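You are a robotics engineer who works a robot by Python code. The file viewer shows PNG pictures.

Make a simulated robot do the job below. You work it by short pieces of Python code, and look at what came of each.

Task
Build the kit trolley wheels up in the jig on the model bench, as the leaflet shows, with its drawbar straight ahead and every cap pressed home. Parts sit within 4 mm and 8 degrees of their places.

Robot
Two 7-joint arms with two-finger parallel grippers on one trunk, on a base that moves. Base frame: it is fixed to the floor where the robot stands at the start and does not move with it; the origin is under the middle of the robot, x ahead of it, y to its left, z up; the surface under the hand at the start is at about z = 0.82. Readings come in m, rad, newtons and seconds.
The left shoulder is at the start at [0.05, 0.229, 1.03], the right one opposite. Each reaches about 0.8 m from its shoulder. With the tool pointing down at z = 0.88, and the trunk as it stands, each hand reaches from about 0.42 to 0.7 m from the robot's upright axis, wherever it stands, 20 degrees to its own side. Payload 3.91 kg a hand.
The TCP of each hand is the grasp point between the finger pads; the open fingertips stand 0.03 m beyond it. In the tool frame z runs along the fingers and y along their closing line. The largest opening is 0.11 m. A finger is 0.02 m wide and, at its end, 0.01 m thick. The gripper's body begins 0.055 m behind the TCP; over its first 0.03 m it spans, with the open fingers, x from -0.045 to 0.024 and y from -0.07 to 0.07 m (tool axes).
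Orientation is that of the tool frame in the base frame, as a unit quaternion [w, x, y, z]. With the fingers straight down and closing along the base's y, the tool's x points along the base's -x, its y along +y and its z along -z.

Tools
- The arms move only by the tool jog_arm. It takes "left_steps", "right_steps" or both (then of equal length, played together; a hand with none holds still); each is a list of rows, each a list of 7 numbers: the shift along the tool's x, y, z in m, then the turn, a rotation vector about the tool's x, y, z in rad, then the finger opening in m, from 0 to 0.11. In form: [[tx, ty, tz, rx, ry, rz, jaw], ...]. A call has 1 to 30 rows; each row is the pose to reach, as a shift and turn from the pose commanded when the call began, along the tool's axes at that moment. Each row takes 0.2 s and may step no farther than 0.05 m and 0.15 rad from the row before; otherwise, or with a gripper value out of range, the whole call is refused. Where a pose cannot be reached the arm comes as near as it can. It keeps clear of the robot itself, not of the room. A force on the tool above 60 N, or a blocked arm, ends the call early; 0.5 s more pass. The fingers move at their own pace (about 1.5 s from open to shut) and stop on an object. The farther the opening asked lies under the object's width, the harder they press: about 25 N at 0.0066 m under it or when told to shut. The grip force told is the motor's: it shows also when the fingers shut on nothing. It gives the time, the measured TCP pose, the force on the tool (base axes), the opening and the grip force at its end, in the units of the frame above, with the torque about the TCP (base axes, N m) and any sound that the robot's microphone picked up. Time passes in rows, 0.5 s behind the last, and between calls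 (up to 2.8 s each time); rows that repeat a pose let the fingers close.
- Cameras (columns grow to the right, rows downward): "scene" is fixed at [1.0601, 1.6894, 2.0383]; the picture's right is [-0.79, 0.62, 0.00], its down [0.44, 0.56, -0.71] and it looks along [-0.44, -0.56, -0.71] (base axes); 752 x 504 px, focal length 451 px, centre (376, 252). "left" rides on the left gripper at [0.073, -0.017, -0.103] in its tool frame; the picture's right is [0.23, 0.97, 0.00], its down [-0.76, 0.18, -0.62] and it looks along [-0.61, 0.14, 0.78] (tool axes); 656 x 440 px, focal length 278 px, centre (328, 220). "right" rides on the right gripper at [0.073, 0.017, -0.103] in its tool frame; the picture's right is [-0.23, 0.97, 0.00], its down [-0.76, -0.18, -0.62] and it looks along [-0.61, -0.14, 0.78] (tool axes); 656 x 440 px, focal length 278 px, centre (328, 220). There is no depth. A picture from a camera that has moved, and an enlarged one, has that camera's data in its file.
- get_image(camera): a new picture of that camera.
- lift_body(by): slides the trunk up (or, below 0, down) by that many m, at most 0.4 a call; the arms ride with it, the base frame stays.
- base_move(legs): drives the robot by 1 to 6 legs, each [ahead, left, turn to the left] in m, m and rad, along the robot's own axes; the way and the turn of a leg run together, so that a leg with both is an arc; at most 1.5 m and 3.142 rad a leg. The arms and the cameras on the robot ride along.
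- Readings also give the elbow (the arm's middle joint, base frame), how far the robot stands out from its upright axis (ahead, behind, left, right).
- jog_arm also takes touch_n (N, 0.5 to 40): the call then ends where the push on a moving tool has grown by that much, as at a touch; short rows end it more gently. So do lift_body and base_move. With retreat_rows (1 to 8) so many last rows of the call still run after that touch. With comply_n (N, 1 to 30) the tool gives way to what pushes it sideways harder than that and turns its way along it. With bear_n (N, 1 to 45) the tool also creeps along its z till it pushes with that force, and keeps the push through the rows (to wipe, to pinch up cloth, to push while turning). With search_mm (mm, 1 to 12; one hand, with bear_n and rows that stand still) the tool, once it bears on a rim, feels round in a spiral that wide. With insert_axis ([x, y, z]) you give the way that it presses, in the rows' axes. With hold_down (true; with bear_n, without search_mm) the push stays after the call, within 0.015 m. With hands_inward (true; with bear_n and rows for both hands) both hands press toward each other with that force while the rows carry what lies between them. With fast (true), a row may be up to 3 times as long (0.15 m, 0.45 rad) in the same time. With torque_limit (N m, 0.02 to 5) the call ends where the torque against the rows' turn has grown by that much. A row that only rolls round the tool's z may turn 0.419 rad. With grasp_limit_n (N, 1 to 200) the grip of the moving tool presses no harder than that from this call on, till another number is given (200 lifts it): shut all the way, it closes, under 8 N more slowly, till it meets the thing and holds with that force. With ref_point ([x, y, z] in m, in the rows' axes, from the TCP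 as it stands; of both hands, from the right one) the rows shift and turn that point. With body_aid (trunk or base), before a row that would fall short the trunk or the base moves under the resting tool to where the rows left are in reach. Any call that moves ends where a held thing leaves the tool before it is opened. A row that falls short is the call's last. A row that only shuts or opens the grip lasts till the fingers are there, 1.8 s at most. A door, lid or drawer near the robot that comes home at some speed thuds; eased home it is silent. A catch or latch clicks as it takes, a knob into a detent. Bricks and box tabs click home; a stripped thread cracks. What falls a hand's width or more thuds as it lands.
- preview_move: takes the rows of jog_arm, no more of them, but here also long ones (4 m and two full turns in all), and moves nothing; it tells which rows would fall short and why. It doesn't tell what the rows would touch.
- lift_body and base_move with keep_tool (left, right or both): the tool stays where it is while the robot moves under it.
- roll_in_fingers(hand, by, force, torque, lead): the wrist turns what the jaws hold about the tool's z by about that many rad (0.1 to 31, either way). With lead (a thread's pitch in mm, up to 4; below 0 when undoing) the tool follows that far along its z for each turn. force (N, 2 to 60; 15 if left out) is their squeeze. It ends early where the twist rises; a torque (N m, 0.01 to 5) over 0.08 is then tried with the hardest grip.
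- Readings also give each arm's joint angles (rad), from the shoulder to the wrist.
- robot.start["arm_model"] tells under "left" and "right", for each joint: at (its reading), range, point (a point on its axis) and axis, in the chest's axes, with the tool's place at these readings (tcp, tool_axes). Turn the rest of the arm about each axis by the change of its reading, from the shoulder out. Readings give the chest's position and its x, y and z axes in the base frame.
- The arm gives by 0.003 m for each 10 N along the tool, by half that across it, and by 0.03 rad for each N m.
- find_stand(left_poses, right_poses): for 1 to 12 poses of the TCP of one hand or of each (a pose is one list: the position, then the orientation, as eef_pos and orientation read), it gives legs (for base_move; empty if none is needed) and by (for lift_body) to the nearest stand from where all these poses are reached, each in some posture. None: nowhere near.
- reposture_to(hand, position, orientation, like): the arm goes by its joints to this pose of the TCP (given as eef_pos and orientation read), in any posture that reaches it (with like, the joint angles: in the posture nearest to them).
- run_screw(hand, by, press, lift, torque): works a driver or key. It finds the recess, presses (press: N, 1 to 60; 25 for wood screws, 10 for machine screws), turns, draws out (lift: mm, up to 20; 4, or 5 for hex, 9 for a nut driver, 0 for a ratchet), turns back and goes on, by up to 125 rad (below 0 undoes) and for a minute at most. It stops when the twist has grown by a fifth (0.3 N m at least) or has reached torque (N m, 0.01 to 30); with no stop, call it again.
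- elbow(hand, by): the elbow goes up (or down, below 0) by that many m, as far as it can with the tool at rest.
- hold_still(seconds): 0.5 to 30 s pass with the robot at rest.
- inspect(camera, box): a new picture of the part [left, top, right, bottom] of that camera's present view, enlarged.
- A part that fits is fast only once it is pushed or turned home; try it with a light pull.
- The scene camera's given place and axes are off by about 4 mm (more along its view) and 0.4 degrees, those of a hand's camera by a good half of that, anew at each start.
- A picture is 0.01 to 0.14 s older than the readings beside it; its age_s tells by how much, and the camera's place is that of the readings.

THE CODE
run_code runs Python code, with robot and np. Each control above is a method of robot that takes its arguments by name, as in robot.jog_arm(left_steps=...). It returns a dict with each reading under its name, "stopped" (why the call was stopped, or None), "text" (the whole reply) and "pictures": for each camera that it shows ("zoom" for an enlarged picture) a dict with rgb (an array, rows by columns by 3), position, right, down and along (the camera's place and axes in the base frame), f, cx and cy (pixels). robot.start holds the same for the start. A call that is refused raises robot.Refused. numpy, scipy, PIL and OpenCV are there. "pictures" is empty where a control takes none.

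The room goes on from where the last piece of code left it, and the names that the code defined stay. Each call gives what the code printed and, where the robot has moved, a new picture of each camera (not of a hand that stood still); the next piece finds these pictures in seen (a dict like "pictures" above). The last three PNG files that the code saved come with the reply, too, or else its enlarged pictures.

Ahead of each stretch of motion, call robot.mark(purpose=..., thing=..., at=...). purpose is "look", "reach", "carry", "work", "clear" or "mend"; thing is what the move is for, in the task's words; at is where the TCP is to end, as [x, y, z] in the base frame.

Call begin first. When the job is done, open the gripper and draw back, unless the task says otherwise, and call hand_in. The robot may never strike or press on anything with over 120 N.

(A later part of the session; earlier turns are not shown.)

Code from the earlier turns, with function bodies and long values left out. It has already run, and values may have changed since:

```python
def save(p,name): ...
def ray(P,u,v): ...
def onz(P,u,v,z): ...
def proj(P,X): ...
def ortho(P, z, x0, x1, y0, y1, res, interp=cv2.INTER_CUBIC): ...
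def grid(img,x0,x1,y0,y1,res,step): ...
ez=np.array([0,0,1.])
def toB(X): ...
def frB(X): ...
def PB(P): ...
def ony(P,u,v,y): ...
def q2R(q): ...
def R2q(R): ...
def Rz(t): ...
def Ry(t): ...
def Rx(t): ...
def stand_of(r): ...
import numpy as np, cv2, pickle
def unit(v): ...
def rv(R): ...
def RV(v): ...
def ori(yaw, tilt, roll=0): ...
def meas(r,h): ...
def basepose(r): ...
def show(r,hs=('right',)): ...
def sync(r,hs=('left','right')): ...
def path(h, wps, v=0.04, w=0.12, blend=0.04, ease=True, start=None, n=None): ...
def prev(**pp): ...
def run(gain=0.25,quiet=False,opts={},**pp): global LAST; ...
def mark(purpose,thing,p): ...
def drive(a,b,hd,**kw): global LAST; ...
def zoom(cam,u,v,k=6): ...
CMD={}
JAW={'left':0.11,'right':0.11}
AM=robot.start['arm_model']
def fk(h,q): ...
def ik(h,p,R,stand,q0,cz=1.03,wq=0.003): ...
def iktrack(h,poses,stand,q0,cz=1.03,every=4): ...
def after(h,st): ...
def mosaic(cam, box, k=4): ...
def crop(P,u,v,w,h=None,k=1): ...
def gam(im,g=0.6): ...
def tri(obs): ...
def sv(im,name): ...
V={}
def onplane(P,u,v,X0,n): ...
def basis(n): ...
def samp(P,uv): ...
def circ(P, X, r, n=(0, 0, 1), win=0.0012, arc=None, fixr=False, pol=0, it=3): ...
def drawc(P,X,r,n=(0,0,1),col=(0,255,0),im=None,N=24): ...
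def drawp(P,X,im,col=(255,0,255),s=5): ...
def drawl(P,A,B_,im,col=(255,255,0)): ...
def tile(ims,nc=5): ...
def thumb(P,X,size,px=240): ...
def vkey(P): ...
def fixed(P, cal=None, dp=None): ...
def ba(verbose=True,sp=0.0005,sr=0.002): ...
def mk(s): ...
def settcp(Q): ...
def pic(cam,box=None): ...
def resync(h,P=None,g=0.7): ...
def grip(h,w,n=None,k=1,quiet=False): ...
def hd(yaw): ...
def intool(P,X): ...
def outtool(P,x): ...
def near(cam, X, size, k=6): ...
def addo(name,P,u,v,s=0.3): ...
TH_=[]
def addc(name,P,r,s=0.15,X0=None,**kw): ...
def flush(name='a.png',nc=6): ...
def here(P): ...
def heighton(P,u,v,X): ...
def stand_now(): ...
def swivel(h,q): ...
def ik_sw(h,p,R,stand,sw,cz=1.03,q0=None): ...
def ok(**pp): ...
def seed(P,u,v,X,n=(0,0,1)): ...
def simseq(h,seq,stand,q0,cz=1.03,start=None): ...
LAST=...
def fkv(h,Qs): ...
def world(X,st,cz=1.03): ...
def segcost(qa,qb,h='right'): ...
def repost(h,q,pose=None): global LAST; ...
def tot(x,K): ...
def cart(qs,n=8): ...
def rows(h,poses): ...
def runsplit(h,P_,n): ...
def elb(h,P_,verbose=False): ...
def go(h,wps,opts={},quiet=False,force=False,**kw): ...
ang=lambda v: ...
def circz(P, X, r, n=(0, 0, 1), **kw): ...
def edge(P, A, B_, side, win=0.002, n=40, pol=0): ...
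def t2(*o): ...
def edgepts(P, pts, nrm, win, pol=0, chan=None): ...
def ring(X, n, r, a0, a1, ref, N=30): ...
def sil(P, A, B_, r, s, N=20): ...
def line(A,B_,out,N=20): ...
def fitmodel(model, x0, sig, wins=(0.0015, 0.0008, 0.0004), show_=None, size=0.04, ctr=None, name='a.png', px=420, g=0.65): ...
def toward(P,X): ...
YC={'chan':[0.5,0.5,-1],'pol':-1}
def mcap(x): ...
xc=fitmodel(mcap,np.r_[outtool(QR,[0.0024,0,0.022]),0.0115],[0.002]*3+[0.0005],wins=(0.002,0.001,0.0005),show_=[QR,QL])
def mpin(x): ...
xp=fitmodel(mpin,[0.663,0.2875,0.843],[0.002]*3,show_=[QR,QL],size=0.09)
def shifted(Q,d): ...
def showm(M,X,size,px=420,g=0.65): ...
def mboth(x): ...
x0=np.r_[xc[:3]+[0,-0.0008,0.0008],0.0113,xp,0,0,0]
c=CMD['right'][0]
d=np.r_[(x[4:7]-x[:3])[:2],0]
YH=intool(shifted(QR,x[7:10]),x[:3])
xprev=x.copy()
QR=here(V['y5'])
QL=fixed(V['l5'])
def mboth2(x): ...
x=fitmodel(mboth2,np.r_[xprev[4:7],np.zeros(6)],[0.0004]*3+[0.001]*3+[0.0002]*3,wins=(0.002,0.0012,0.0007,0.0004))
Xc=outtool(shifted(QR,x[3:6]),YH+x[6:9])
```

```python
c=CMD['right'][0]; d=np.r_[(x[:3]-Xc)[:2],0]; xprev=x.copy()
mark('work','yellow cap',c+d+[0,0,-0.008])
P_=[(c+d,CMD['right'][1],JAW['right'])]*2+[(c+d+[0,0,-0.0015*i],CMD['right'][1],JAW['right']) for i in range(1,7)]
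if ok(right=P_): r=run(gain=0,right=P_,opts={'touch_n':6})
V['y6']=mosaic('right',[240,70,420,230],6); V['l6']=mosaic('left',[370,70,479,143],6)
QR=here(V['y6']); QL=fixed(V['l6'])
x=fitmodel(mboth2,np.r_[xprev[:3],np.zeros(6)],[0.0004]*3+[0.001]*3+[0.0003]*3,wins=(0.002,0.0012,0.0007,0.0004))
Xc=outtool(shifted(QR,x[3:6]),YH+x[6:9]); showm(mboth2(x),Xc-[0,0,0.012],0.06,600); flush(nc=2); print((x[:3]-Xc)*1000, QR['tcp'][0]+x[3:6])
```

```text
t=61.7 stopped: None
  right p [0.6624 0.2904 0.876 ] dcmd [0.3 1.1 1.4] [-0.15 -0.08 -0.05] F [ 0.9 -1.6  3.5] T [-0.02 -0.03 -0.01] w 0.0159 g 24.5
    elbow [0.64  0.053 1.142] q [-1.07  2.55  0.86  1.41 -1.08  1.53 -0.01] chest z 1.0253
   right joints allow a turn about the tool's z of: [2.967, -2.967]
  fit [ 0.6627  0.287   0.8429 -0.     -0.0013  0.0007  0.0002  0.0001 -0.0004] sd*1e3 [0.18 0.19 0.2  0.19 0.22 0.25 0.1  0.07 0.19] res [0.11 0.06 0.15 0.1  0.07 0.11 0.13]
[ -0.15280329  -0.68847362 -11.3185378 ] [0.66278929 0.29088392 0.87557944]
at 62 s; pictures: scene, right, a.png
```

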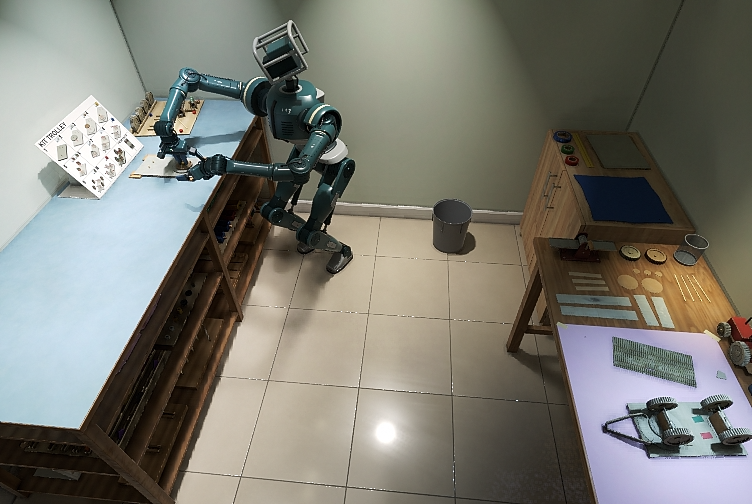

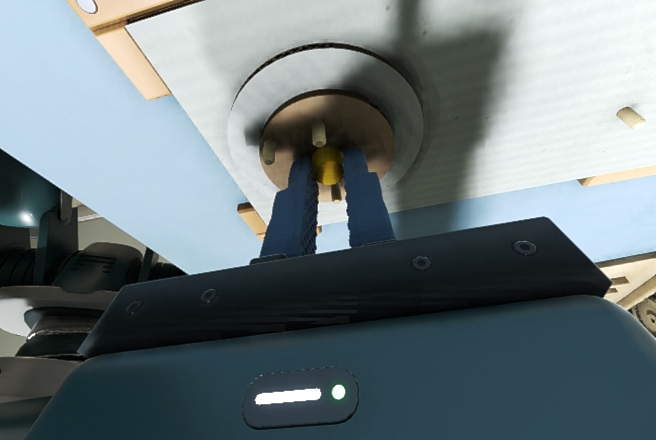

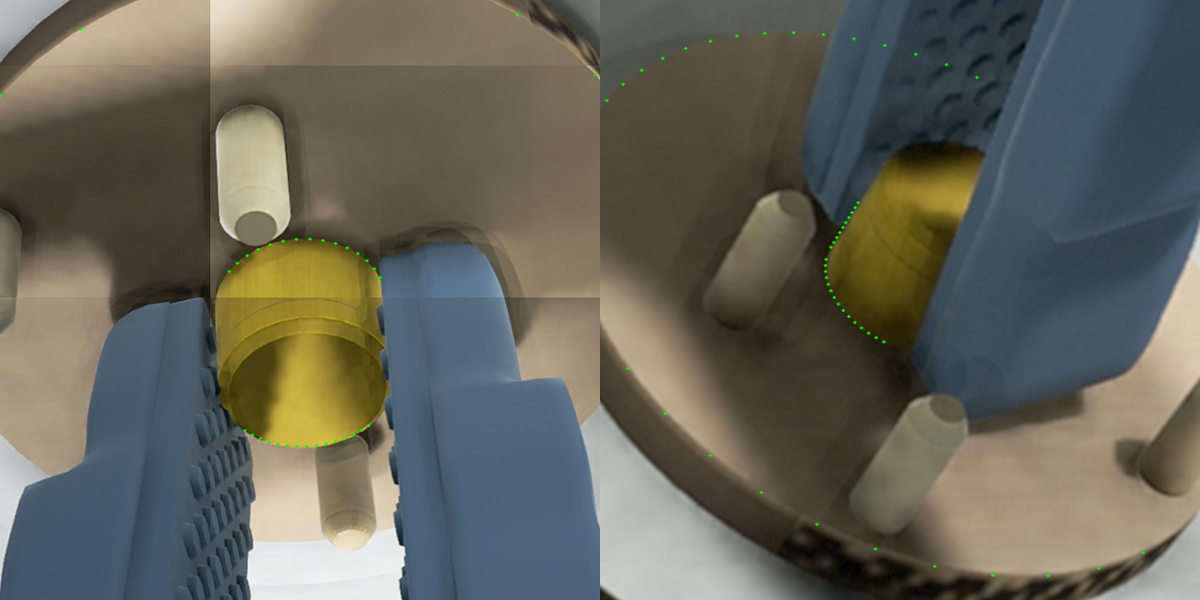

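```python
c,R=CMD['right']; xprev=x.copy(); CMD['right'][0]=c=c+[0,0,-0.001]
P_=[(c+[0,-0.0003,-0.0012*i],R,JAW['right']) for i in range(1,8)]
r=run(gain=0,right=P_,opts={'touch_n':17}); print(r['text'][-600:])
V['y7']=mosaic('right',[240,70,420,230],6); V['l7']=mosaic('left',[370,70,479,143],6)
QR=here(V['y7']); QL=fixed(V['l7'])
x=fitmodel(mboth2,np.r_[xprev[:3],np.zeros(6)],[0.0004]*3+[0.001]*3+[0.0005]*3,wins=(0.002,0.0012,0.0007,0.0004))
Xc=outtool(shifted(QR,x[3:6]),YH+x[6:9]); showm(mboth2(x),Xc-[0,0,0.012],0.06,600); flush(nc=2); print((x[:3]-Xc)*1000, QR['tcp'][0]+x[3:6])
```

```text
t=64.0 stopped: stopped in row 7 (right hand): the force on the tool changed by as much as was asked; the commanded pose now lies on the row's line, as far along as the tool got
  right p [0.6627 0.2906 0.8764] dcmd [-0.1 -1.3 10.9] [ 0.19 -0.1  -0.08] F [1.3 0.2 3.9] T [ 0.01 -0.05 -0.01] w 0.0159 g 25.1
    elbow [0.638 0.05  1.143] q [-1.07  2.55  0.86  1.41 -1.08  1.52 -0.01] chest z 1.0252
   right joints allow a turn about the tool's z of: [2.967, -2.967] | heard: snap | stopped in row 7 (right hand): the force on the tool changed by as much as was asked; the commanded pose now lies on the row's line, as far along as the tool got
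 angles: [-1.068, 2.553, 0.857, 1.412, -1.08, 1.524, -0.014]
right_elbow: [0.5001, -0.3997, 1.1428]
right joints allow a turn about the tool's z of: [2.967, -2.967]
trunk travel left (down, up): [-0.245, 0.258]
robot x, y, heading: [0.1375, -0.078, 0.207]
stands out: [0.647, 0.295, 0.427, 0.463]
chest position: [0.1392, -0.0787, 1.0252]
chest axes: [[0.9787, 0.2055, 0.0002], [-0.2055, 0.9787, -0.0001], [-0.0002, 0.0, 1.0]]
heard: snap
stopped in row 7 (right hand): the force on the tool changed by as much as was asked; the commanded pose now lies on the row's line, as far along as the tool got
  fit [ 0.6631  0.2873  0.8429  0.0001  0.      0.0007  0.0003  0.0001 -0.0007] sd*1e3 [0.18 0.19 0.19 0.19 0.22 0.26 0.11 0.07 0.22] res [0.12 0.06 0.18 0.14 0.06 0.09 0.11]
[ -0.1782441   -0.56733726 -11.80274778] [0.66319694 0.29085592 0.87577033]
at 64 s; pictures: scene, a.png
```

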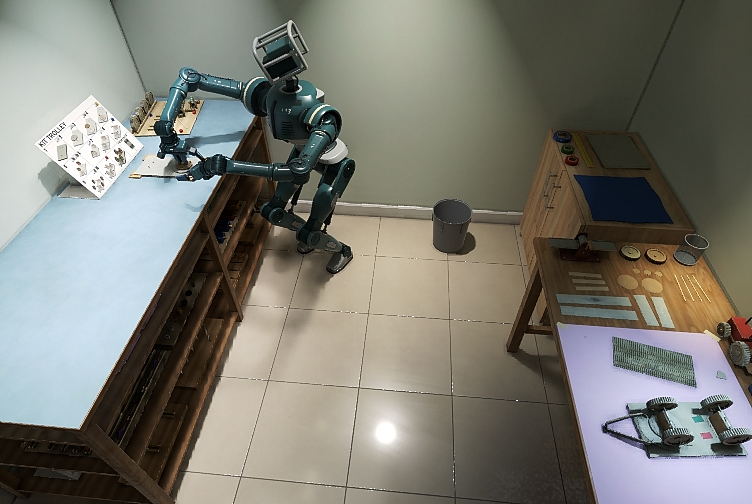

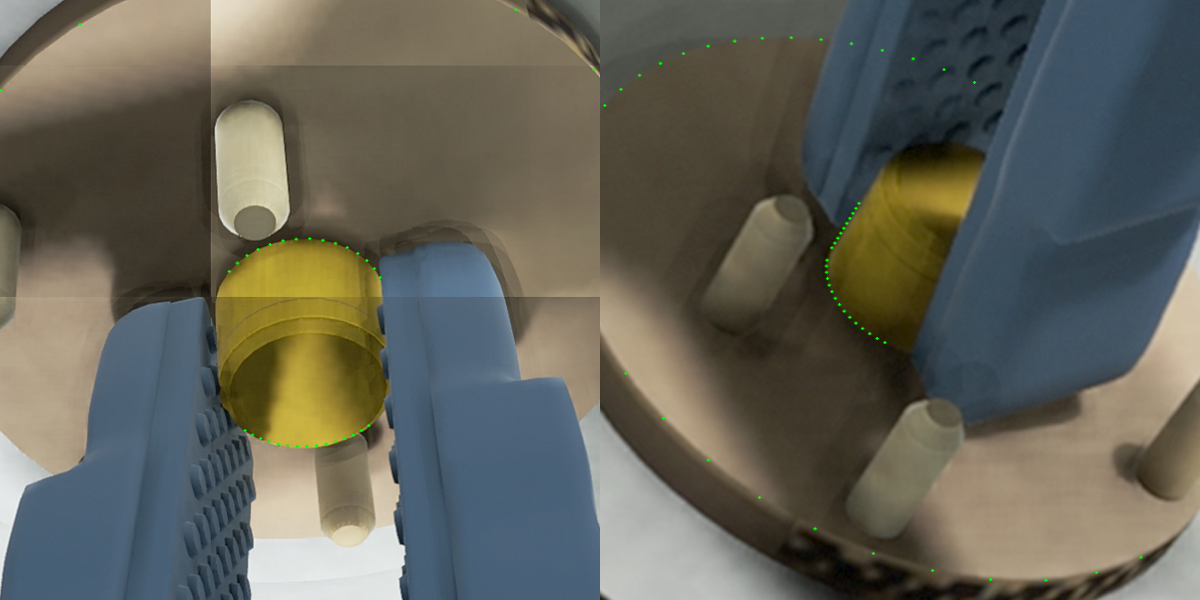

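```python
def simpath(h,legs,q0,cz,start,stand=None):
    stand=stand or stand_now(); q=np.array(q0,float); cur=start; lo,hi=np.array(AM[h]['range']).T
    for nm,wps in legs:
        P_=path(h,wps,start=cur,blend=0.03); E=[]; mg=9; w=0; dq=0
        for p,R,j in P_:
            qn,e,el=ik(h,p,R,stand,q,cz); dq=max(dq,np.abs(qn-q).max()); q=qn; E.append(el); mg=min(mg,np.min(np.minimum(q-lo,hi-q))); w=max(w,e)
        E=np.array(E); cur=P_[-1]
        print('%-8s'%nm,'err %.4f margin %.2f dq %.2f'%(w,mg,dq),np.round(q,2),'elbow',np.round(el,2),'min b %.2f z %.2f'%(E[:,1].min(),E[:,2].min()))
    return q
c,R=CMD['right']; GP=np.array([0,0,0.018])
RED=np.array([0.8704,-0.189,0.8826]); GRN=np.array([0.8366,-0.2807,0.8713])
for cz,tl in((1.025,28),(1.10,28),(1.10,15)):
    Rr=ori(27,tl); Rg_=ori(23.6,10); R0_=ori(0,tl); R1_=ori(0,10)
    pr_=RED-Rr@GP; pg_=GRN-Rg_@GP; prr=np.array([0.823,0.287,0.888])-R0_@GP; pff=np.array([0.663,0.287,0.888])-R1_@GP
    up=np.array([0,0,0.04])
    legs=[('red',[(c+up,R),([0.79,0,0.96],ori(60,5)),(pr_+up,Rr),(pr_,Rr)]),('rear',[(pr_+up,Rr),(prr+up,R0_),(prr,R0_)]),('green',[(prr+up,R0_),(pg_+up*1.3,Rg_),(pg_,Rg_)]),('front',[(pg_+up,Rg_),(pff+up,R1_),(pff,R1_)])]
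    print(cz,tl); q0,_,_=ik('right',c,R,stand_now(),np.array(LAST['right_joint angles']),cz); simpath('right',legs,q0,cz,(c,R))
```

```text
1.025 28
red      err 0.0000 margin 0.02 dq 0.19 [-0.56  0.98  1.4   1.6  -2.07  1.76 -0.19] elbow [ 0.54 -0.27  0.89] min b -0.27 z 0.89
rear     err 0.0000 margin 0.07 dq 0.17 [-1.08  2.35  0.93  1.39 -1.68  1.32  1.52] elbow [ 0.66 -0.    1.12] min b -0.27 z 0.90
green    err 0.0000 margin 0.02 dq 0.15 [-0.98  1.04  1.62  1.36 -1.96  1.87 -0.28] elbow [ 0.53 -0.31  0.95] min b -0.31 z 0.95
front    err 0.0000 margin 0.02 dq 0.17 [-1.13  2.31  1.19  1.7  -1.46  1.52  1.77] elbow [ 0.66 -0.01  1.11] min b -0.31 z 0.95
1.1 28
red      err 0.0094 margin 0.02 dq 0.18 [-0.54  0.85  1.27  1.61 -2.12  1.6  -0.24] elbow [ 0.52 -0.27  0.93] min b -0.27 z 0.93
rear     err 0.0001 margin 0.04 dq 0.27 [-1.11  2.44  0.69  1.4  -1.63  1.08  1.63] elbow [0.66 0.02 1.2 ] min b -0.27 z 0.94
green    err 0.0000 margin 0.07 dq 0.20 [-0.76  0.94  1.4   1.37 -2.09  1.78 -0.33] elbow [ 0.52 -0.3   0.98] min b -0.30 z 0.98
front    err 0.0000 margin 0.06 dq 0.19 [-1.08  2.39  0.86  1.73 -1.44  1.22  1.81] elbow [0.66 0.01 1.2 ] min b -0.30 z 0.97
1.1 15
red      err 0.0095 margin 0.02 dq 0.17 [-0.58  1.01  1.19  1.47 -2.09  1.73 -0.19] elbow [ 0.55 -0.27  0.97] min b -0.27 z 0.97
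rear     err 0.0000 margin 0.02 dq 0.16 [-1.13  2.45  0.69  1.21 -1.29  1.11  1.33] elbow [0.66 0.03 1.19] min b -0.27 z 0.98
green    err 0.0000 margin 0.04 dq 0.20 [-0.73  0.94  1.4   1.37 -2.12  1.8  -0.34] elbow [ 0.52 -0.29  0.97] min b -0.29 z 0.97
front    err 0.0000 margin 0.03 dq 0.20 [-1.05  2.41  0.82  1.73 -1.41  1.19  1.81] elbow [0.65 0.01 1.21] min b -0.29 z 0.97
at 64 s; pictures: none, as the robot has not moved
```

```python
st=stand_now()
Rr=ori(27,20); pr_=RED-Rr@GP
qa,_,_=ik('right',c+[0,0,0.09],R,st,np.array(LAST['right_joint angles']),1.025)
qb,e,el=ik('right',pr_+[0,0,0.08],Rr,st,np.array([1.7,2.1,-1.5,1.6,-1.55,1.4,-0.1]),1.025); print(np.round(qa,2),np.round(qb,2),el)
Qs=qa+np.linspace(0,1,9)[:,None]*(qb-qa); p,R_,pts=fkv('right',Qs)
for i in range(9): print('   tcp',np.round(world(p[i],st),2),'wrist',np.round(world(pts[5][i],st),2),'elbow',np.round(world(pts[3][i],st),2))
for cz in(1.025,1.08):
  for q1 in (1.6,1.2):
    Rg_=ori(23.6,10); R0_=ori(0,20); R1_=ori(0,10)
    pg_=GRN-Rg_@GP; prr=np.array([0.823,0.287,0.888])-R0_@GP; pff=np.array([0.663,0.287,0.888])-R1_@GP
    Rd=ori(100,-10); pd=np.array([0.91,-0.28,0.86]); Rd2=ori(0,-10); pd2=np.array([0.60,0.287,0.88])
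    legs=[('red',[(pr_,Rr)]),('rear',[(pr_+up,Rr),(prr+up,R0_),(prr,R0_)]),('green',[(prr+up,R0_),(pg_+up*1.3,Rg_),(pg_,Rg_)]),('front',[(pg_+up,Rg_),(pff+up,R1_),(pff,R1_)]),
      ('drawbar',[(pff+up,R1_),(pd+up*1.5,Rd),(pd,Rd)]),('db',[(pd+up,Rd),(pd2+[0,-0.1,0.04],Rd2),(pd2+up,Rd2),(pd2,Rd2)])]
    q0,_,_=ik('right',pr_+[0,0,0.08],Rr,st,np.array([q1,2.1,0.1-q1,1.6,-1.55,1.4,-0.1]),cz); print(cz,np.round(q0,2)); simpath('right',legs,q0,cz,(pr_+[0,0,0.08],Rr))
```

```text
[-0.99  2.55  0.99  1.32 -1.07  1.75 -0.04] [ 1.65  1.97 -1.17  1.43 -1.65  1.69 -0.07] [ 0.5510107  -0.3058268   1.02490201]
   tcp [0.66 0.29 0.97] wrist [0.66 0.34 1.15] elbow [0.63 0.04 1.17]
   tcp [0.74 0.22 1.06] wrist [0.7  0.27 1.24] elbow [ 0.61 -0.02  1.22]
   tcp [0.79 0.13 1.13] wrist [0.73 0.17 1.3 ] elbow [ 0.59 -0.09  1.25]
   tcp [0.82 0.02 1.17] wrist [0.75 0.05 1.34] elbow [ 0.56 -0.17  1.25]
   tcp [ 0.83 -0.08  1.17] wrist [ 0.76 -0.06  1.34] elbow [ 0.54 -0.23  1.22]
   tcp [ 0.84 -0.17  1.14] wrist [ 0.76 -0.15  1.31] elbow [ 0.53 -0.28  1.18]
   tcp [ 0.84 -0.21  1.08] wrist [ 0.78 -0.21  1.26] elbow [ 0.53 -0.3   1.13]
   tcp [ 0.85 -0.22  1.03] wrist [ 0.79 -0.23  1.21] elbow [ 0.53 -0.31  1.07]
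   tcp [ 0.86 -0.19  0.98] wrist [ 0.81 -0.22  1.16] elbow [ 0.55 -0.31  1.03]
1.025 [ 1.58  1.98 -1.14  1.43 -1.61  1.66 -0.07]
red      err 0.0000 margin 0.39 dq 0.09 [ 1.61  2.06 -1.42  1.51 -1.58  1.41 -0.06] elbow [ 0.53 -0.32  1.02] min b -0.32 z 1.02
rear     err 0.0000 margin 0.24 dq 0.15 [ 1.55  0.84 -1.34  1.27 -2.    1.7   1.32] elbow [0.68 0.   1.02] min b -0.32 z 1.02
green    err 0.0000 margin 0.23 dq 0.15 [ 1.66  2.12 -1.42  1.36 -1.62  1.61 -0.22] elbow [ 0.51 -0.33  1.02] min b -0.33 z 1.02
front    err 0.0000 margin 0.12 dq 0.16 [ 1.58  0.86 -1.36  1.7  -1.71  1.82  1.77] elbow [ 0.68 -0.    1.03] min b -0.33 z 1.02
drawbar  err 0.0000 margin 0.11 dq 0.24 [ 1.48  1.74 -1.42  0.88 -1.77  1.61 -1.65] elbow [ 0.6  -0.26  1.03] min b -0.27 z 1.03
db       err 0.0000 margin 0.04 dq 0.24 [ 1.55  0.87 -1.41  1.7  -1.39  1.68  1.81] elbow [ 0.68 -0.01  1.02] min b -0.28 z 1.02
1.025 [ 1.24  2.06 -1.03  1.43 -1.42  1.49 -0.08]
red      err 0.0000 margin 0.48 dq 0.09 [ 1.3   2.09 -1.31  1.51 -1.41  1.25 -0.07] elbow [ 0.52 -0.32  1.07] min b -0.32 z 1.07
rear     err 0.0000 margin 0.13 dq 0.16 [ 1.38  0.8  -1.05  1.27 -2.17  1.8   1.26] elbow [0.67 0.01 0.99] min b -0.32 z 0.99
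green    err 0.0000 margin 0.12 dq 0.15 [ 1.42  2.14 -1.38  1.36 -1.47  1.48 -0.22] elbow [ 0.51 -0.33  1.05] min b -0.33 z 1.00
front    err 0.0000 margin 0.02 dq 0.16 [ 1.43  0.83 -1.17  1.7  -1.81  1.92  1.75] elbow [0.67 0.   1.  ] min b -0.33 z 1.00
drawbar  err 0.0000 margin 0.02 dq 0.24 [ 1.27  1.75 -1.29  0.88 -1.69  1.57 -1.65] elbow [ 0.6  -0.26  1.04] min b -0.27 z 1.01
db       err 0.0000 margin 0.08 dq 0.24 [ 1.42  0.85 -1.23  1.7  -1.47  1.77  1.82] elbow [ 0.68 -0.    1.  ] min b -0.28 z 1.00
1.08 [ 1.6   2.04 -1.33  1.49 -1.58  1.48 -0.06]
red      err 0.0000 margin 0.49 dq 0.09 [ 1.63  2.08 -1.6   1.53 -1.58  1.24 -0.06] elbow [ 0.52 -0.32  1.07] min b -0.32 z 1.07
rear     err 0.0000 margin 0.40 dq 0.16 [ 1.53  0.86 -1.49  1.29 -1.95  1.54  1.38] elbow [ 0.68 -0.    1.07] min b -0.32 z 1.07
green    err 0.0000 margin 0.39 dq 0.15 [ 1.67  2.14 -1.6   1.38 -1.59  1.44 -0.22] elbow [ 0.51 -0.33  1.06] min b -0.33 z 1.06
front    err 0.0000 margin 0.28 dq 0.16 [ 1.55  0.88 -1.51  1.73 -1.74  1.66  1.79] elbow [ 0.68 -0.01  1.08] min b -0.33 z 1.07
drawbar  err 0.0000 margin 0.28 dq 0.23 [ 1.49  1.73 -1.66  0.87 -1.63  1.44 -1.63] elbow [ 0.61 -0.26  1.08] min b -0.28 z 1.08
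db       err 0.0000 margin 0.21 dq 0.24 [ 1.52  0.88 -1.54  1.71 -1.44  1.53  1.78] elbow [ 0.68 -0.01  1.07] min b -0.28 z 1.07
1.08 [ 1.28  2.09 -1.23  1.49 -1.41  1.32 -0.07]
red      err 0.0000 margin 0.48 dq 0.08 [ 1.32  2.08 -1.49  1.53 -1.41  1.09 -0.08] elbow [ 0.53 -0.32  1.12] min b -0.32 z 1.12
rear     err 0.0000 margin 0.29 dq 0.16 [ 1.36  0.84 -1.21  1.29 -2.11  1.65  1.33] elbow [ 0.67 -0.    1.04] min b -0.32 z 1.04
green    err 0.0000 margin 0.28 dq 0.15 [ 1.43  2.14 -1.56  1.38 -1.44  1.31 -0.23] elbow [ 0.51 -0.33  1.1 ] min b -0.33 z 1.05
front    err 0.0000 margin 0.17 dq 0.16 [ 1.38  0.86 -1.28  1.73 -1.84  1.77  1.77] elbow [ 0.67 -0.01  1.04] min b -0.33 z 1.04
drawbar  err 0.0000 margin 0.17 dq 0.23 [ 1.25  1.73 -1.5   0.87 -1.54  1.4  -1.63] elbow [ 0.61 -0.25  1.09] min b -0.28 z 1.05
db       err 0.0000 margin 0.26 dq 0.24 [ 1.36  0.87 -1.33  1.71 -1.52  1.63  1.79] elbow [ 0.67 -0.01  1.04] min b -0.28 z 1.04
at 64 s; pictures: none, as the robot has not moved
```

```python
def basecam(P):
    Q=fixed(P); Q=dict(Q); Q.update(f=277.9,cx=328,cy=220); return Q
rays=[]
for P,uvs in((V['y1'],[(612,181),(655,156)]),(V['r1'],[(68,169),(2,207)])):
    Q=basecam(P); 
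    for uv in uvs: d=ray(Q,*uv); rays.append((Q['position'][:2],unit(d[:2]))); print(np.round(Q['position'],3),round(ang(d),2))
A=sum(np.eye(2)-np.outer(d,d) for p,d in rays); b=sum((np.eye(2)-np.outer(d,d))@p for p,d in rays); print('corner',np.linalg.solve(A,b))
for nm,X,yw in(('red',RED,27),('green',GRN,23.6)):
    for tl in(0,8,15):
        R_=ori(yw,tl); q,e,el=ik('right',X-R_@GP,R_,st,np.array([1.6,2.0,-1.55,1.4,-1.55,1.4,-0.1]),1.08); print(nm,tl,np.round(q,2),np.round(el,3))
```

```text
[ 0.842 -0.237  0.988] -27.0
[ 0.842 -0.237  0.988] -21.49
[ 0.662 -0.206  1.263] -20.97
[ 0.662 -0.206  1.263] -21.59
corner [ 1.07093667 -0.35304607]
red 0 [ 1.55  1.84 -1.52  1.25 -1.57  1.6  -0.1 ] [ 0.584 -0.279  1.082]
red 8 [ 1.57  1.94 -1.54  1.37 -1.57  1.46 -0.08] [ 0.56  -0.299  1.08 ]
red 15 [ 1.61  2.02 -1.57  1.47 -1.57  1.34 -0.07] [ 0.539 -0.314  1.076]
green 0 [ 1.53  2.02 -1.56  1.24 -1.55  1.55 -0.23] [ 0.538 -0.315  1.085]
green 8 [ 1.58  2.12 -1.58  1.35 -1.55  1.43 -0.22] [ 0.512 -0.33   1.078]
green 15 [ 1.63  2.2  -1.6   1.43 -1.55  1.33 -0.23] [ 0.489 -0.34   1.069]
at 64 s; pictures: none, as the robot has not moved
```

```python
c,R=CMD['right']
mark('clear','yellow cap',c+[0,0,0.055])
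r=grip('right',0.024,quiet=True)
r=robot.lift_body(by=0.055,keep_tool='left'); LAST=r; sync(r); show(r,('left','right')); resync('right',g=0.5); resync('left',g=0.5)
Rr=ori(27,8); pr_=RED-Rr@GP; pt=pr_+[0,0,0.06]
qb,e,el=ik('right',pt,Rr,stand_now(),np.array([1.6,1.9,-1.45,1.4,-1.55,1.5,-0.1]),r['chest position'][2]); print(np.round(qb,2),el)
mark('reach','red bearer',pr_)
try:
    r=repost('right',qb,(pt,Rr)); resync('right')
except robot.Refused as ex: print('refused',ex)
V['l8']=mosaic('left',[340,20,510,185],6); sv(V['l8'],'a.png')
```

```text
t=66.1 stopped: None
  left p [0.501  0.5002 0.969 ] dcmd [0. 0. 0.] [0. 0. 0.] F [-0.4  0.3 -0.5] T [-0.02  0.04  0.01] w 0.1102 g 0.1
    elbow [0.051 0.509 1.024] q [ 1.36  0.49 -1.32  1.34 -1.    0.77 -0.89] chest z 1.0786
  right p [0.6615 0.2895 0.9283] dcmd [0. 0. 0.] [0. 0. 0.] F [ 0.6 -0.5  0.2] T [-0.01  0.01 -0.03] w 0.024 g 0.1
    elbow [0.638 0.053 1.196] q [-1.07  2.55  0.86  1.42 -1.08  1.52 -0.01] chest z 1.0786
  rest right [0.6632 0.2902 0.9288] off [1.74 0.7  0.46] [ 1.5 -1.6  1.5]
  rest left [0.5012 0.5004 0.97  ] off [0.19 0.19 0.97] [0.4 0.8 0.8]
[ 1.57  1.91 -1.34  1.34 -1.61  1.66 -0.08] [ 0.56605253 -0.29428652  1.08293992]
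t=71.4 stopped: None
  right p [ 0.8682 -0.19    0.9596] dcmd [-0.   0.2 -0.8] [-0.04 -0.17 -0.14] F [ 0.1  0.4 -1. ] T [0.02 0.04 0.  ] w 0.024 g 0.1
    elbow [ 0.565 -0.298  1.098] q [ 1.46  1.93 -1.3   1.36 -1.56  1.6  -0.07] chest z 1.0827
  rest right [ 0.8685 -0.1902  0.9608] off [ 0.38 -0.09  0.41] [-1.9 -0.8 -3.4]
at 71 s; pictures: scene, right, a.png
```

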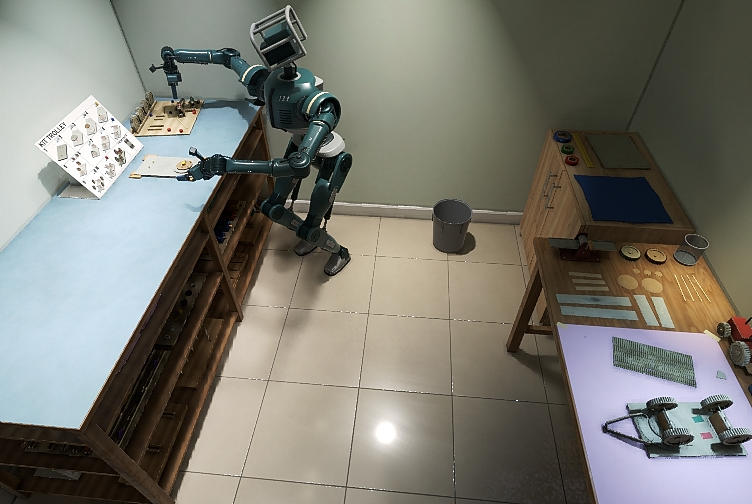

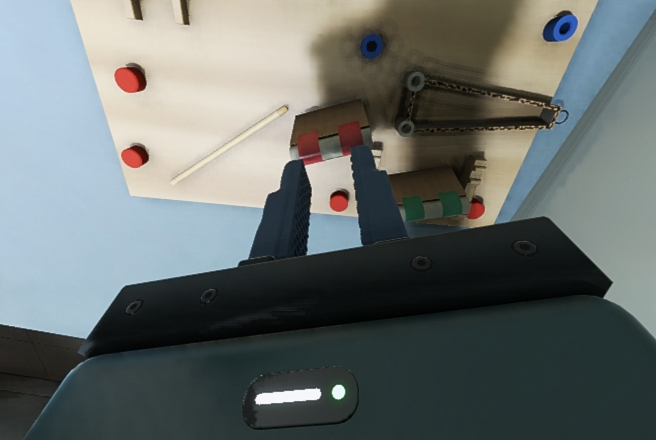

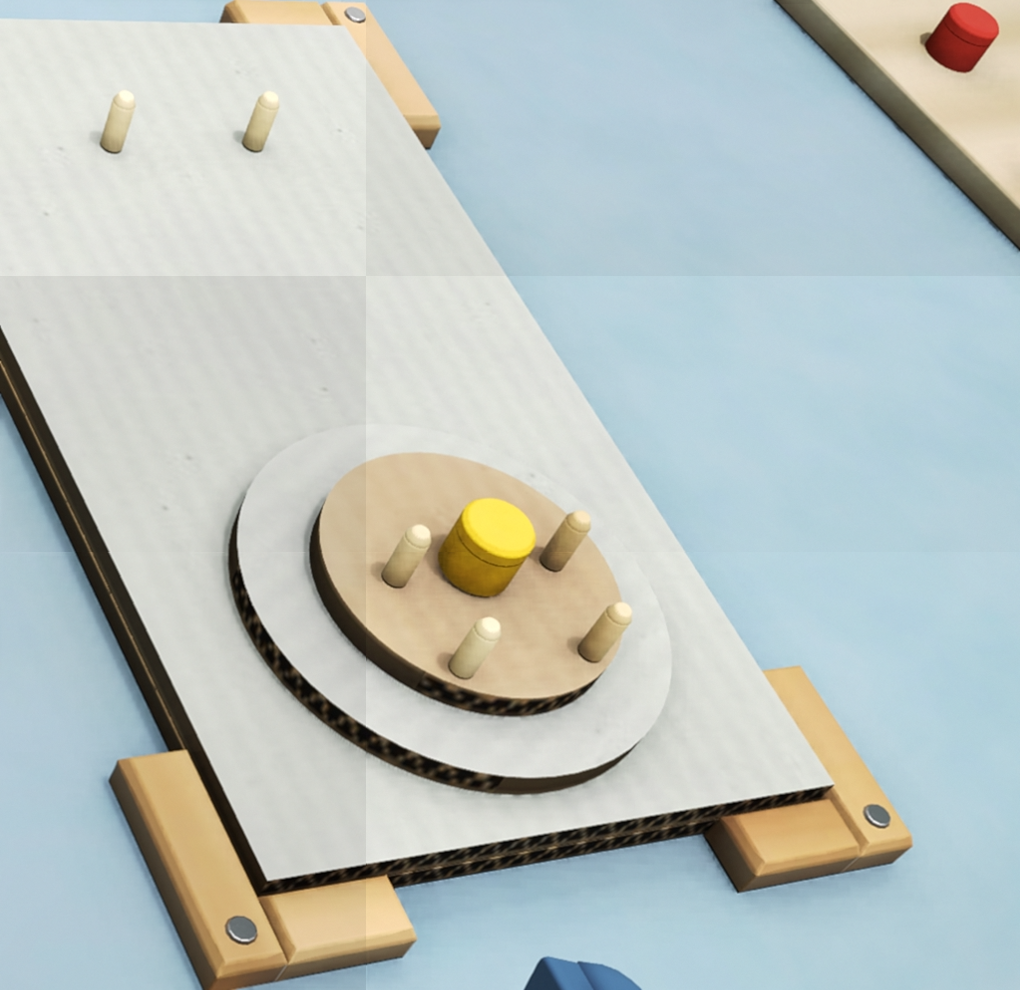

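```python
V['r6']=mosaic('right',[275,55,500,230],6); sv(gam(V['r6']['rgb'],0.7),'a.png')
V['r6b']=mosaic('right',[100,0,600,200],4); sv(gam(V['r6b']['rgb'],0.8),'b.png')
```

```text
at 71 s; pictures: a.png, b.png
```

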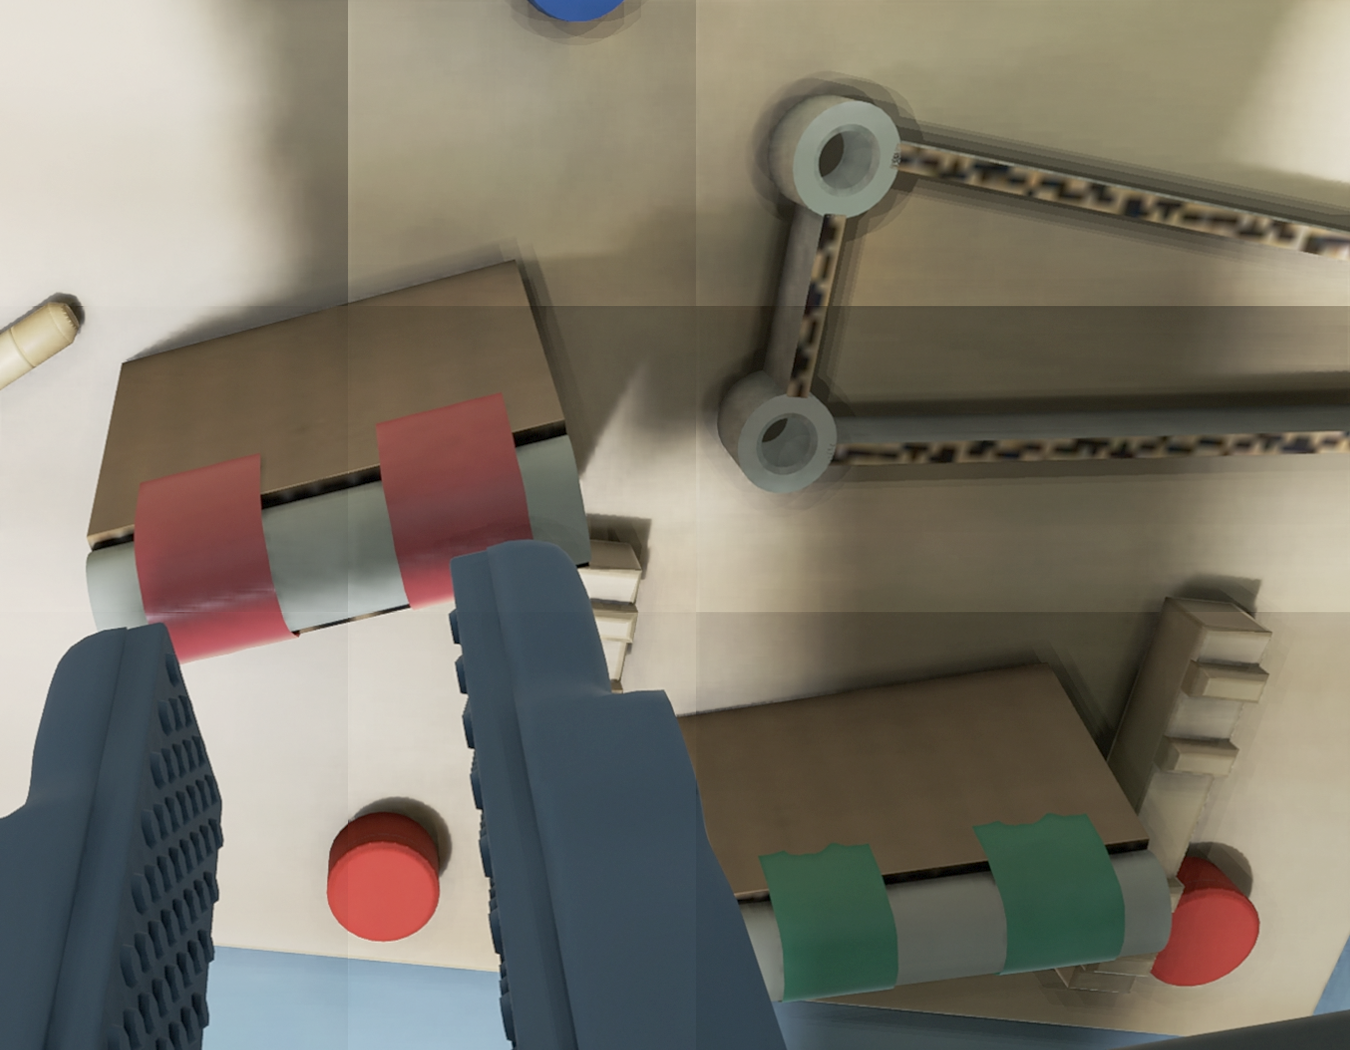

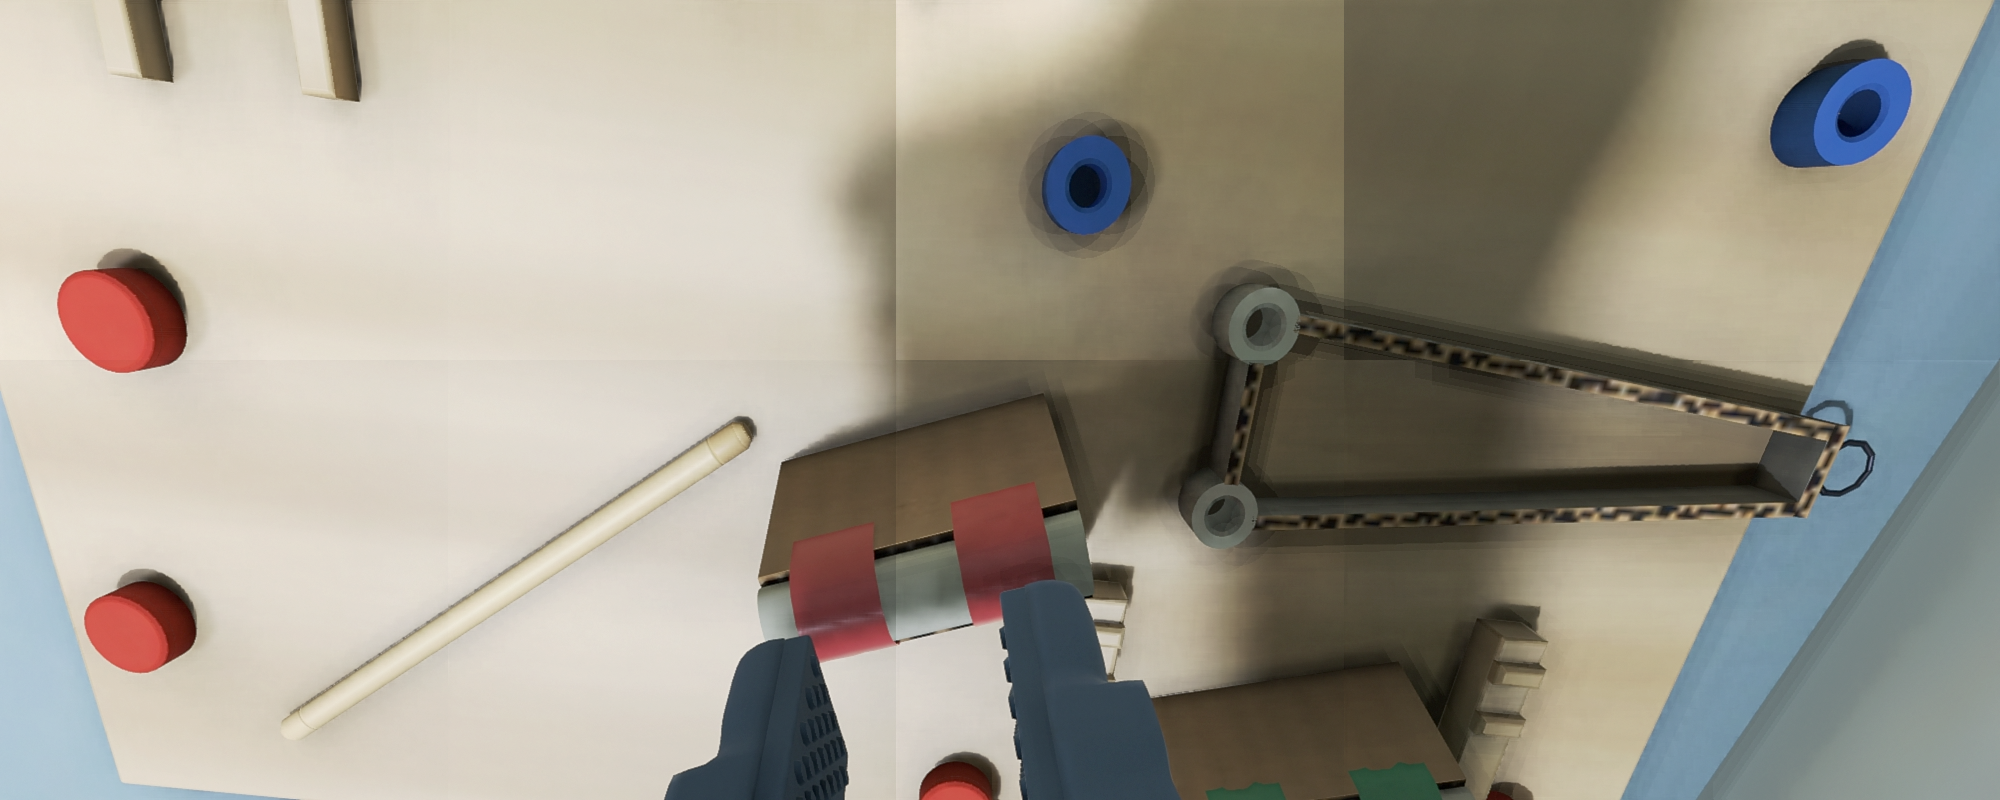

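```python
addc('blueA',V['r6b'],0.0075); addc('blueC',V['r6b'],0.0075,win=0.002)
for n in('dbR','dbF'):
    for v in('r6','r2b','r1'): addc(n,V[v],0.0066,win=0.0012,s=0.2)
addc('red3',V['r6'],0.009,win=0.0012,s=0.3); addc('red1',V['r6b'],0.009,win=0.0015,s=0.3); addc('red2',V['r6b'],0.009,win=0.0015,s=0.3)
addo('rbFL',V['r6'],122,363,0.2); addo('rbFL',V['r2'],1178,655,0.4); addo('rbFL',V['l2'],1276,134,0.6)
addo('rbNL',V['r2'],1253,748,0.4); addo('rbNL',V['r1'],896,620,0.4); addo('rbNL',V['l2'],1346,179,0.6)
addo('trayFL',V['r6b'],122,782,0.4)
flush(); ba(['blueA','dbR','dbF','red1','red2','red3','rbFL','rbNL','trayFL','pFL'])
Q=fixed(V['r6']); Q1=fixed(V['r1'])
z=0.8265
FL,FR=onz(Q,122,363,z),onz(Q,514,260,z); NL,NR=onz(Q1,896,620,z),onz(Q1,717,579,z); print(FL,FR,NL,NR,np.linalg.norm(FL-FR),np.linalg.norm(NL-NR),np.linalg.norm(FL-NL),ang(FL-FR)-90,ang(NL-NR)-90)
for z in(0.875,0.878,0.881):
    a,b=onz(Q,88,538,z),onz(Q,565,421,z); print(z,a,b,np.linalg.norm(a-b),ang(a-b)-90)
```

```text
blueA [ 0.9353 -0.2012  0.8393] dia 15.52 0.13
blueC [ 0.9767 -0.3264  0.839 ] dia 15.06 0.02
dbR [ 0.9217 -0.2399  0.8426] dia 13.11 0.01
dbR [ 0.9219 -0.2389  0.8426] dia 13.17 0.03
dbR [ 0.9222 -0.2388  0.8426] dia 13.10 0.05
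dbF [ 0.8877 -0.246   0.8414] dia 13.18 0.02
dbF [ 0.8884 -0.2452  0.8414] dia 13.21 0.03
dbF [ 0.8893 -0.2447  0.8414] dia 13.28 0.04
red3 [ 0.8062 -0.2112  0.8382] dia 17.96 0.03
red1 [ 0.8688 -0.0234  0.8379] dia 17.96 0.04
red2 [ 0.8031 -0.0197  0.8381] dia 17.91 0.05
cost 38.2 n 128 finger [-0.28  0.64 -0.3 ]
left [ 1.05 -1.02 -4.    2.24 -0.32  0.5 ] +- [0.49 0.29 0.68 1.28 1.65 1.25]
right [-1.27 -1.13 -2.44  2.32 -4.85  1.55] +- [0.49 0.26 0.6  1.25 1.68 0.99]
scene [ 0.  0. -0. -0. -0. -0.] +- [5. 5. 5. 7. 7. 7.]
dp max [0.5  0.43 0.88 1.5  2.09 1.2 ]
blueA    [ 0.9353 -0.2007  0.8397] [0.4 0.3 0.8] [0.8, 0.7, 0.5, 0.2, 0.4]
dbF      [ 0.8883 -0.2447  0.8435] [0.4 0.4 0.9] [0.5, 0.5, 0.2]
dbR      [ 0.9219 -0.239   0.8435] [0.4 0.4 0.9] [0.4, 0.4, 0.2]
pFL      [0.6004 0.3631 0.8312] [0.3 0.3 0.4] [0.4, 1.4]
rbFL     [ 0.8734 -0.155   0.828 ] [0.4 0.3 1.1] [0.6, 1.5, 1.3]
rbNL     [ 0.8416 -0.172   0.8283] [0.5 0.5 1.2] [0.5, 0.6, 0.5]
red1     [ 0.869  -0.0237  0.8382] [0.4 0.4 0.8] [1.1, 0.4, 1.3, 0.1]
red2     [ 0.8037 -0.0201  0.8384] [0.4 0.4 0.8] [0.8, 0.2, 0.8, 0.2]
red3     [ 0.8068 -0.2107  0.8384] [0.4 0.4 0.9] [1.4, 0.7, 0.6, 0.2]
trayFL   [ 0.7568 -0.0064  0.8266] [0.6 0.6 0.9] [0.9, 1.3, 0.6]
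[ 0.87313269 -0.15480354  0.8265    ] [ 0.89942776 -0.20456534  0.8265    ] [ 0.84195492 -0.1718903   0.8265    ] [ 0.86833357 -0.22061649  0.8265    ] 0.05628202869991185 0.055408251776226845 0.03555292525642044 27.85281350700052 28.42956127833918
0.875 [ 0.86271618 -0.15904723  0.875     ] [ 0.88965037 -0.2101958   0.875     ] 0.057806802309734624 27.77071988224813
0.878 [ 0.86366782 -0.15934041  0.878     ] [ 0.8901957  -0.20971739  0.878     ] 0.05693477569790098 27.770719882248073
0.881 [ 0.86461945 -0.15963359  0.881     ] [ 0.89074102 -0.20923899  0.881     ] 0.05606274908606744 27.770719882248187
at 71 s; pictures: a.png
```

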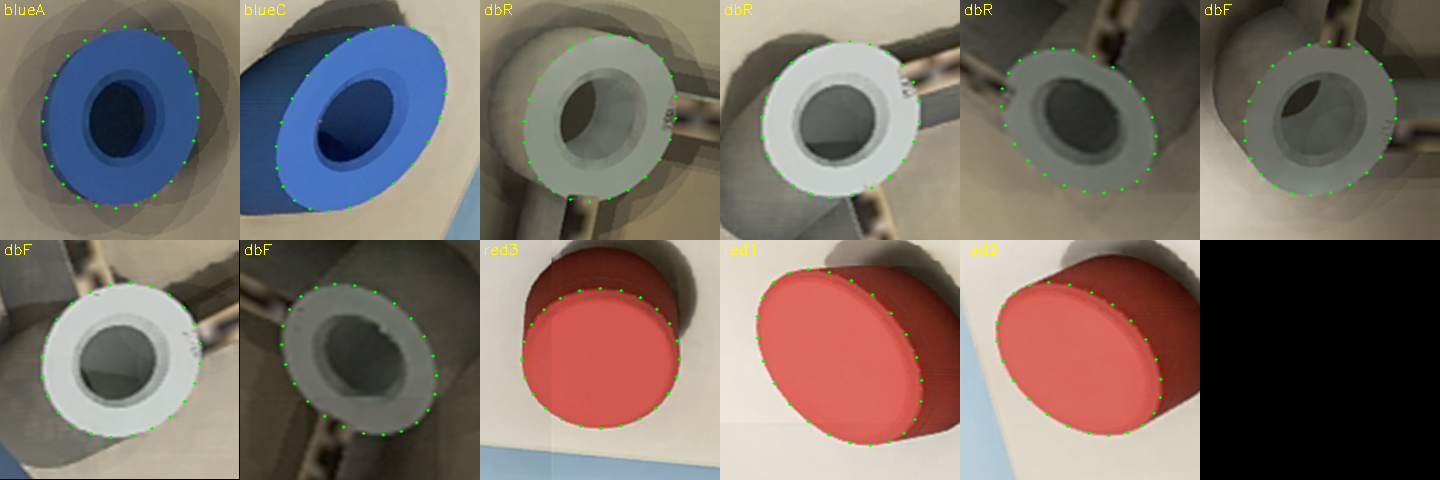

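```python
here(V['r6']); RED=np.array([0.8707,-0.1880,0.8826]); GP=np.array([0,0,0.011]); Rr=ori(27.85,8); pr_=RED-Rr@GP
c,R=CMD['right']; print(pr_-c)
P_=[(c+(pr_-c)*t,Rr,0.072) for t in(0.03,0.09,0.18,0.32,0.5,0.68,0.84,0.95,1)]
mark('reach','red bearer',pr_)
if ok(right=P_):
    r=run(gain=0,right=P_); r=grip('right',0.047,20); resync('right')
    V['r7']=mosaic('right',[255,85,420,250],6); sv(gam(V['r7']['rgb'],0.7),'a.png')
```

```text
[ 0.00081801  0.00117741 -0.06648269]
t=73.7 stopped: None
  right p [ 0.8697 -0.1884  0.8936] dcmd [0.4 0.3 0.1] [-0.12 -0.2   0.17] F [-0.5 -0.8 -0.1] T [ 0.01 -0.01  0.02] w 0.0717 g 0.0
    elbow [ 0.562 -0.298  1.091] q [ 1.4   1.94 -1.46  1.38 -1.49  1.39 -0.09] chest z 1.0739
   right joints allow a turn about the tool's z of: [2.967, -2.793]
t=74.6 stopped: None
  right p [ 0.8696 -0.1885  0.8934] dcmd [ 0.3  0.3 -0.1] [-0.12 -0.2   0.17] F [ 0.5  1.1 -0.2] T [-0.01  0.01  0.02] w 0.0558 g 19.3
    elbow [ 0.562 -0.298  1.091] q [ 1.4   1.94 -1.46  1.38 -1.49  1.39 -0.09] chest z 1.0739
   right joints allow a turn about the tool's z of: [2.967, -2.793]
  rest right [ 0.8683 -0.1885  0.8928] off [-1.06  0.26 -0.66] [-0.7 -0.8  6. ]
at 75 s; pictures: scene, right, a.png
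```

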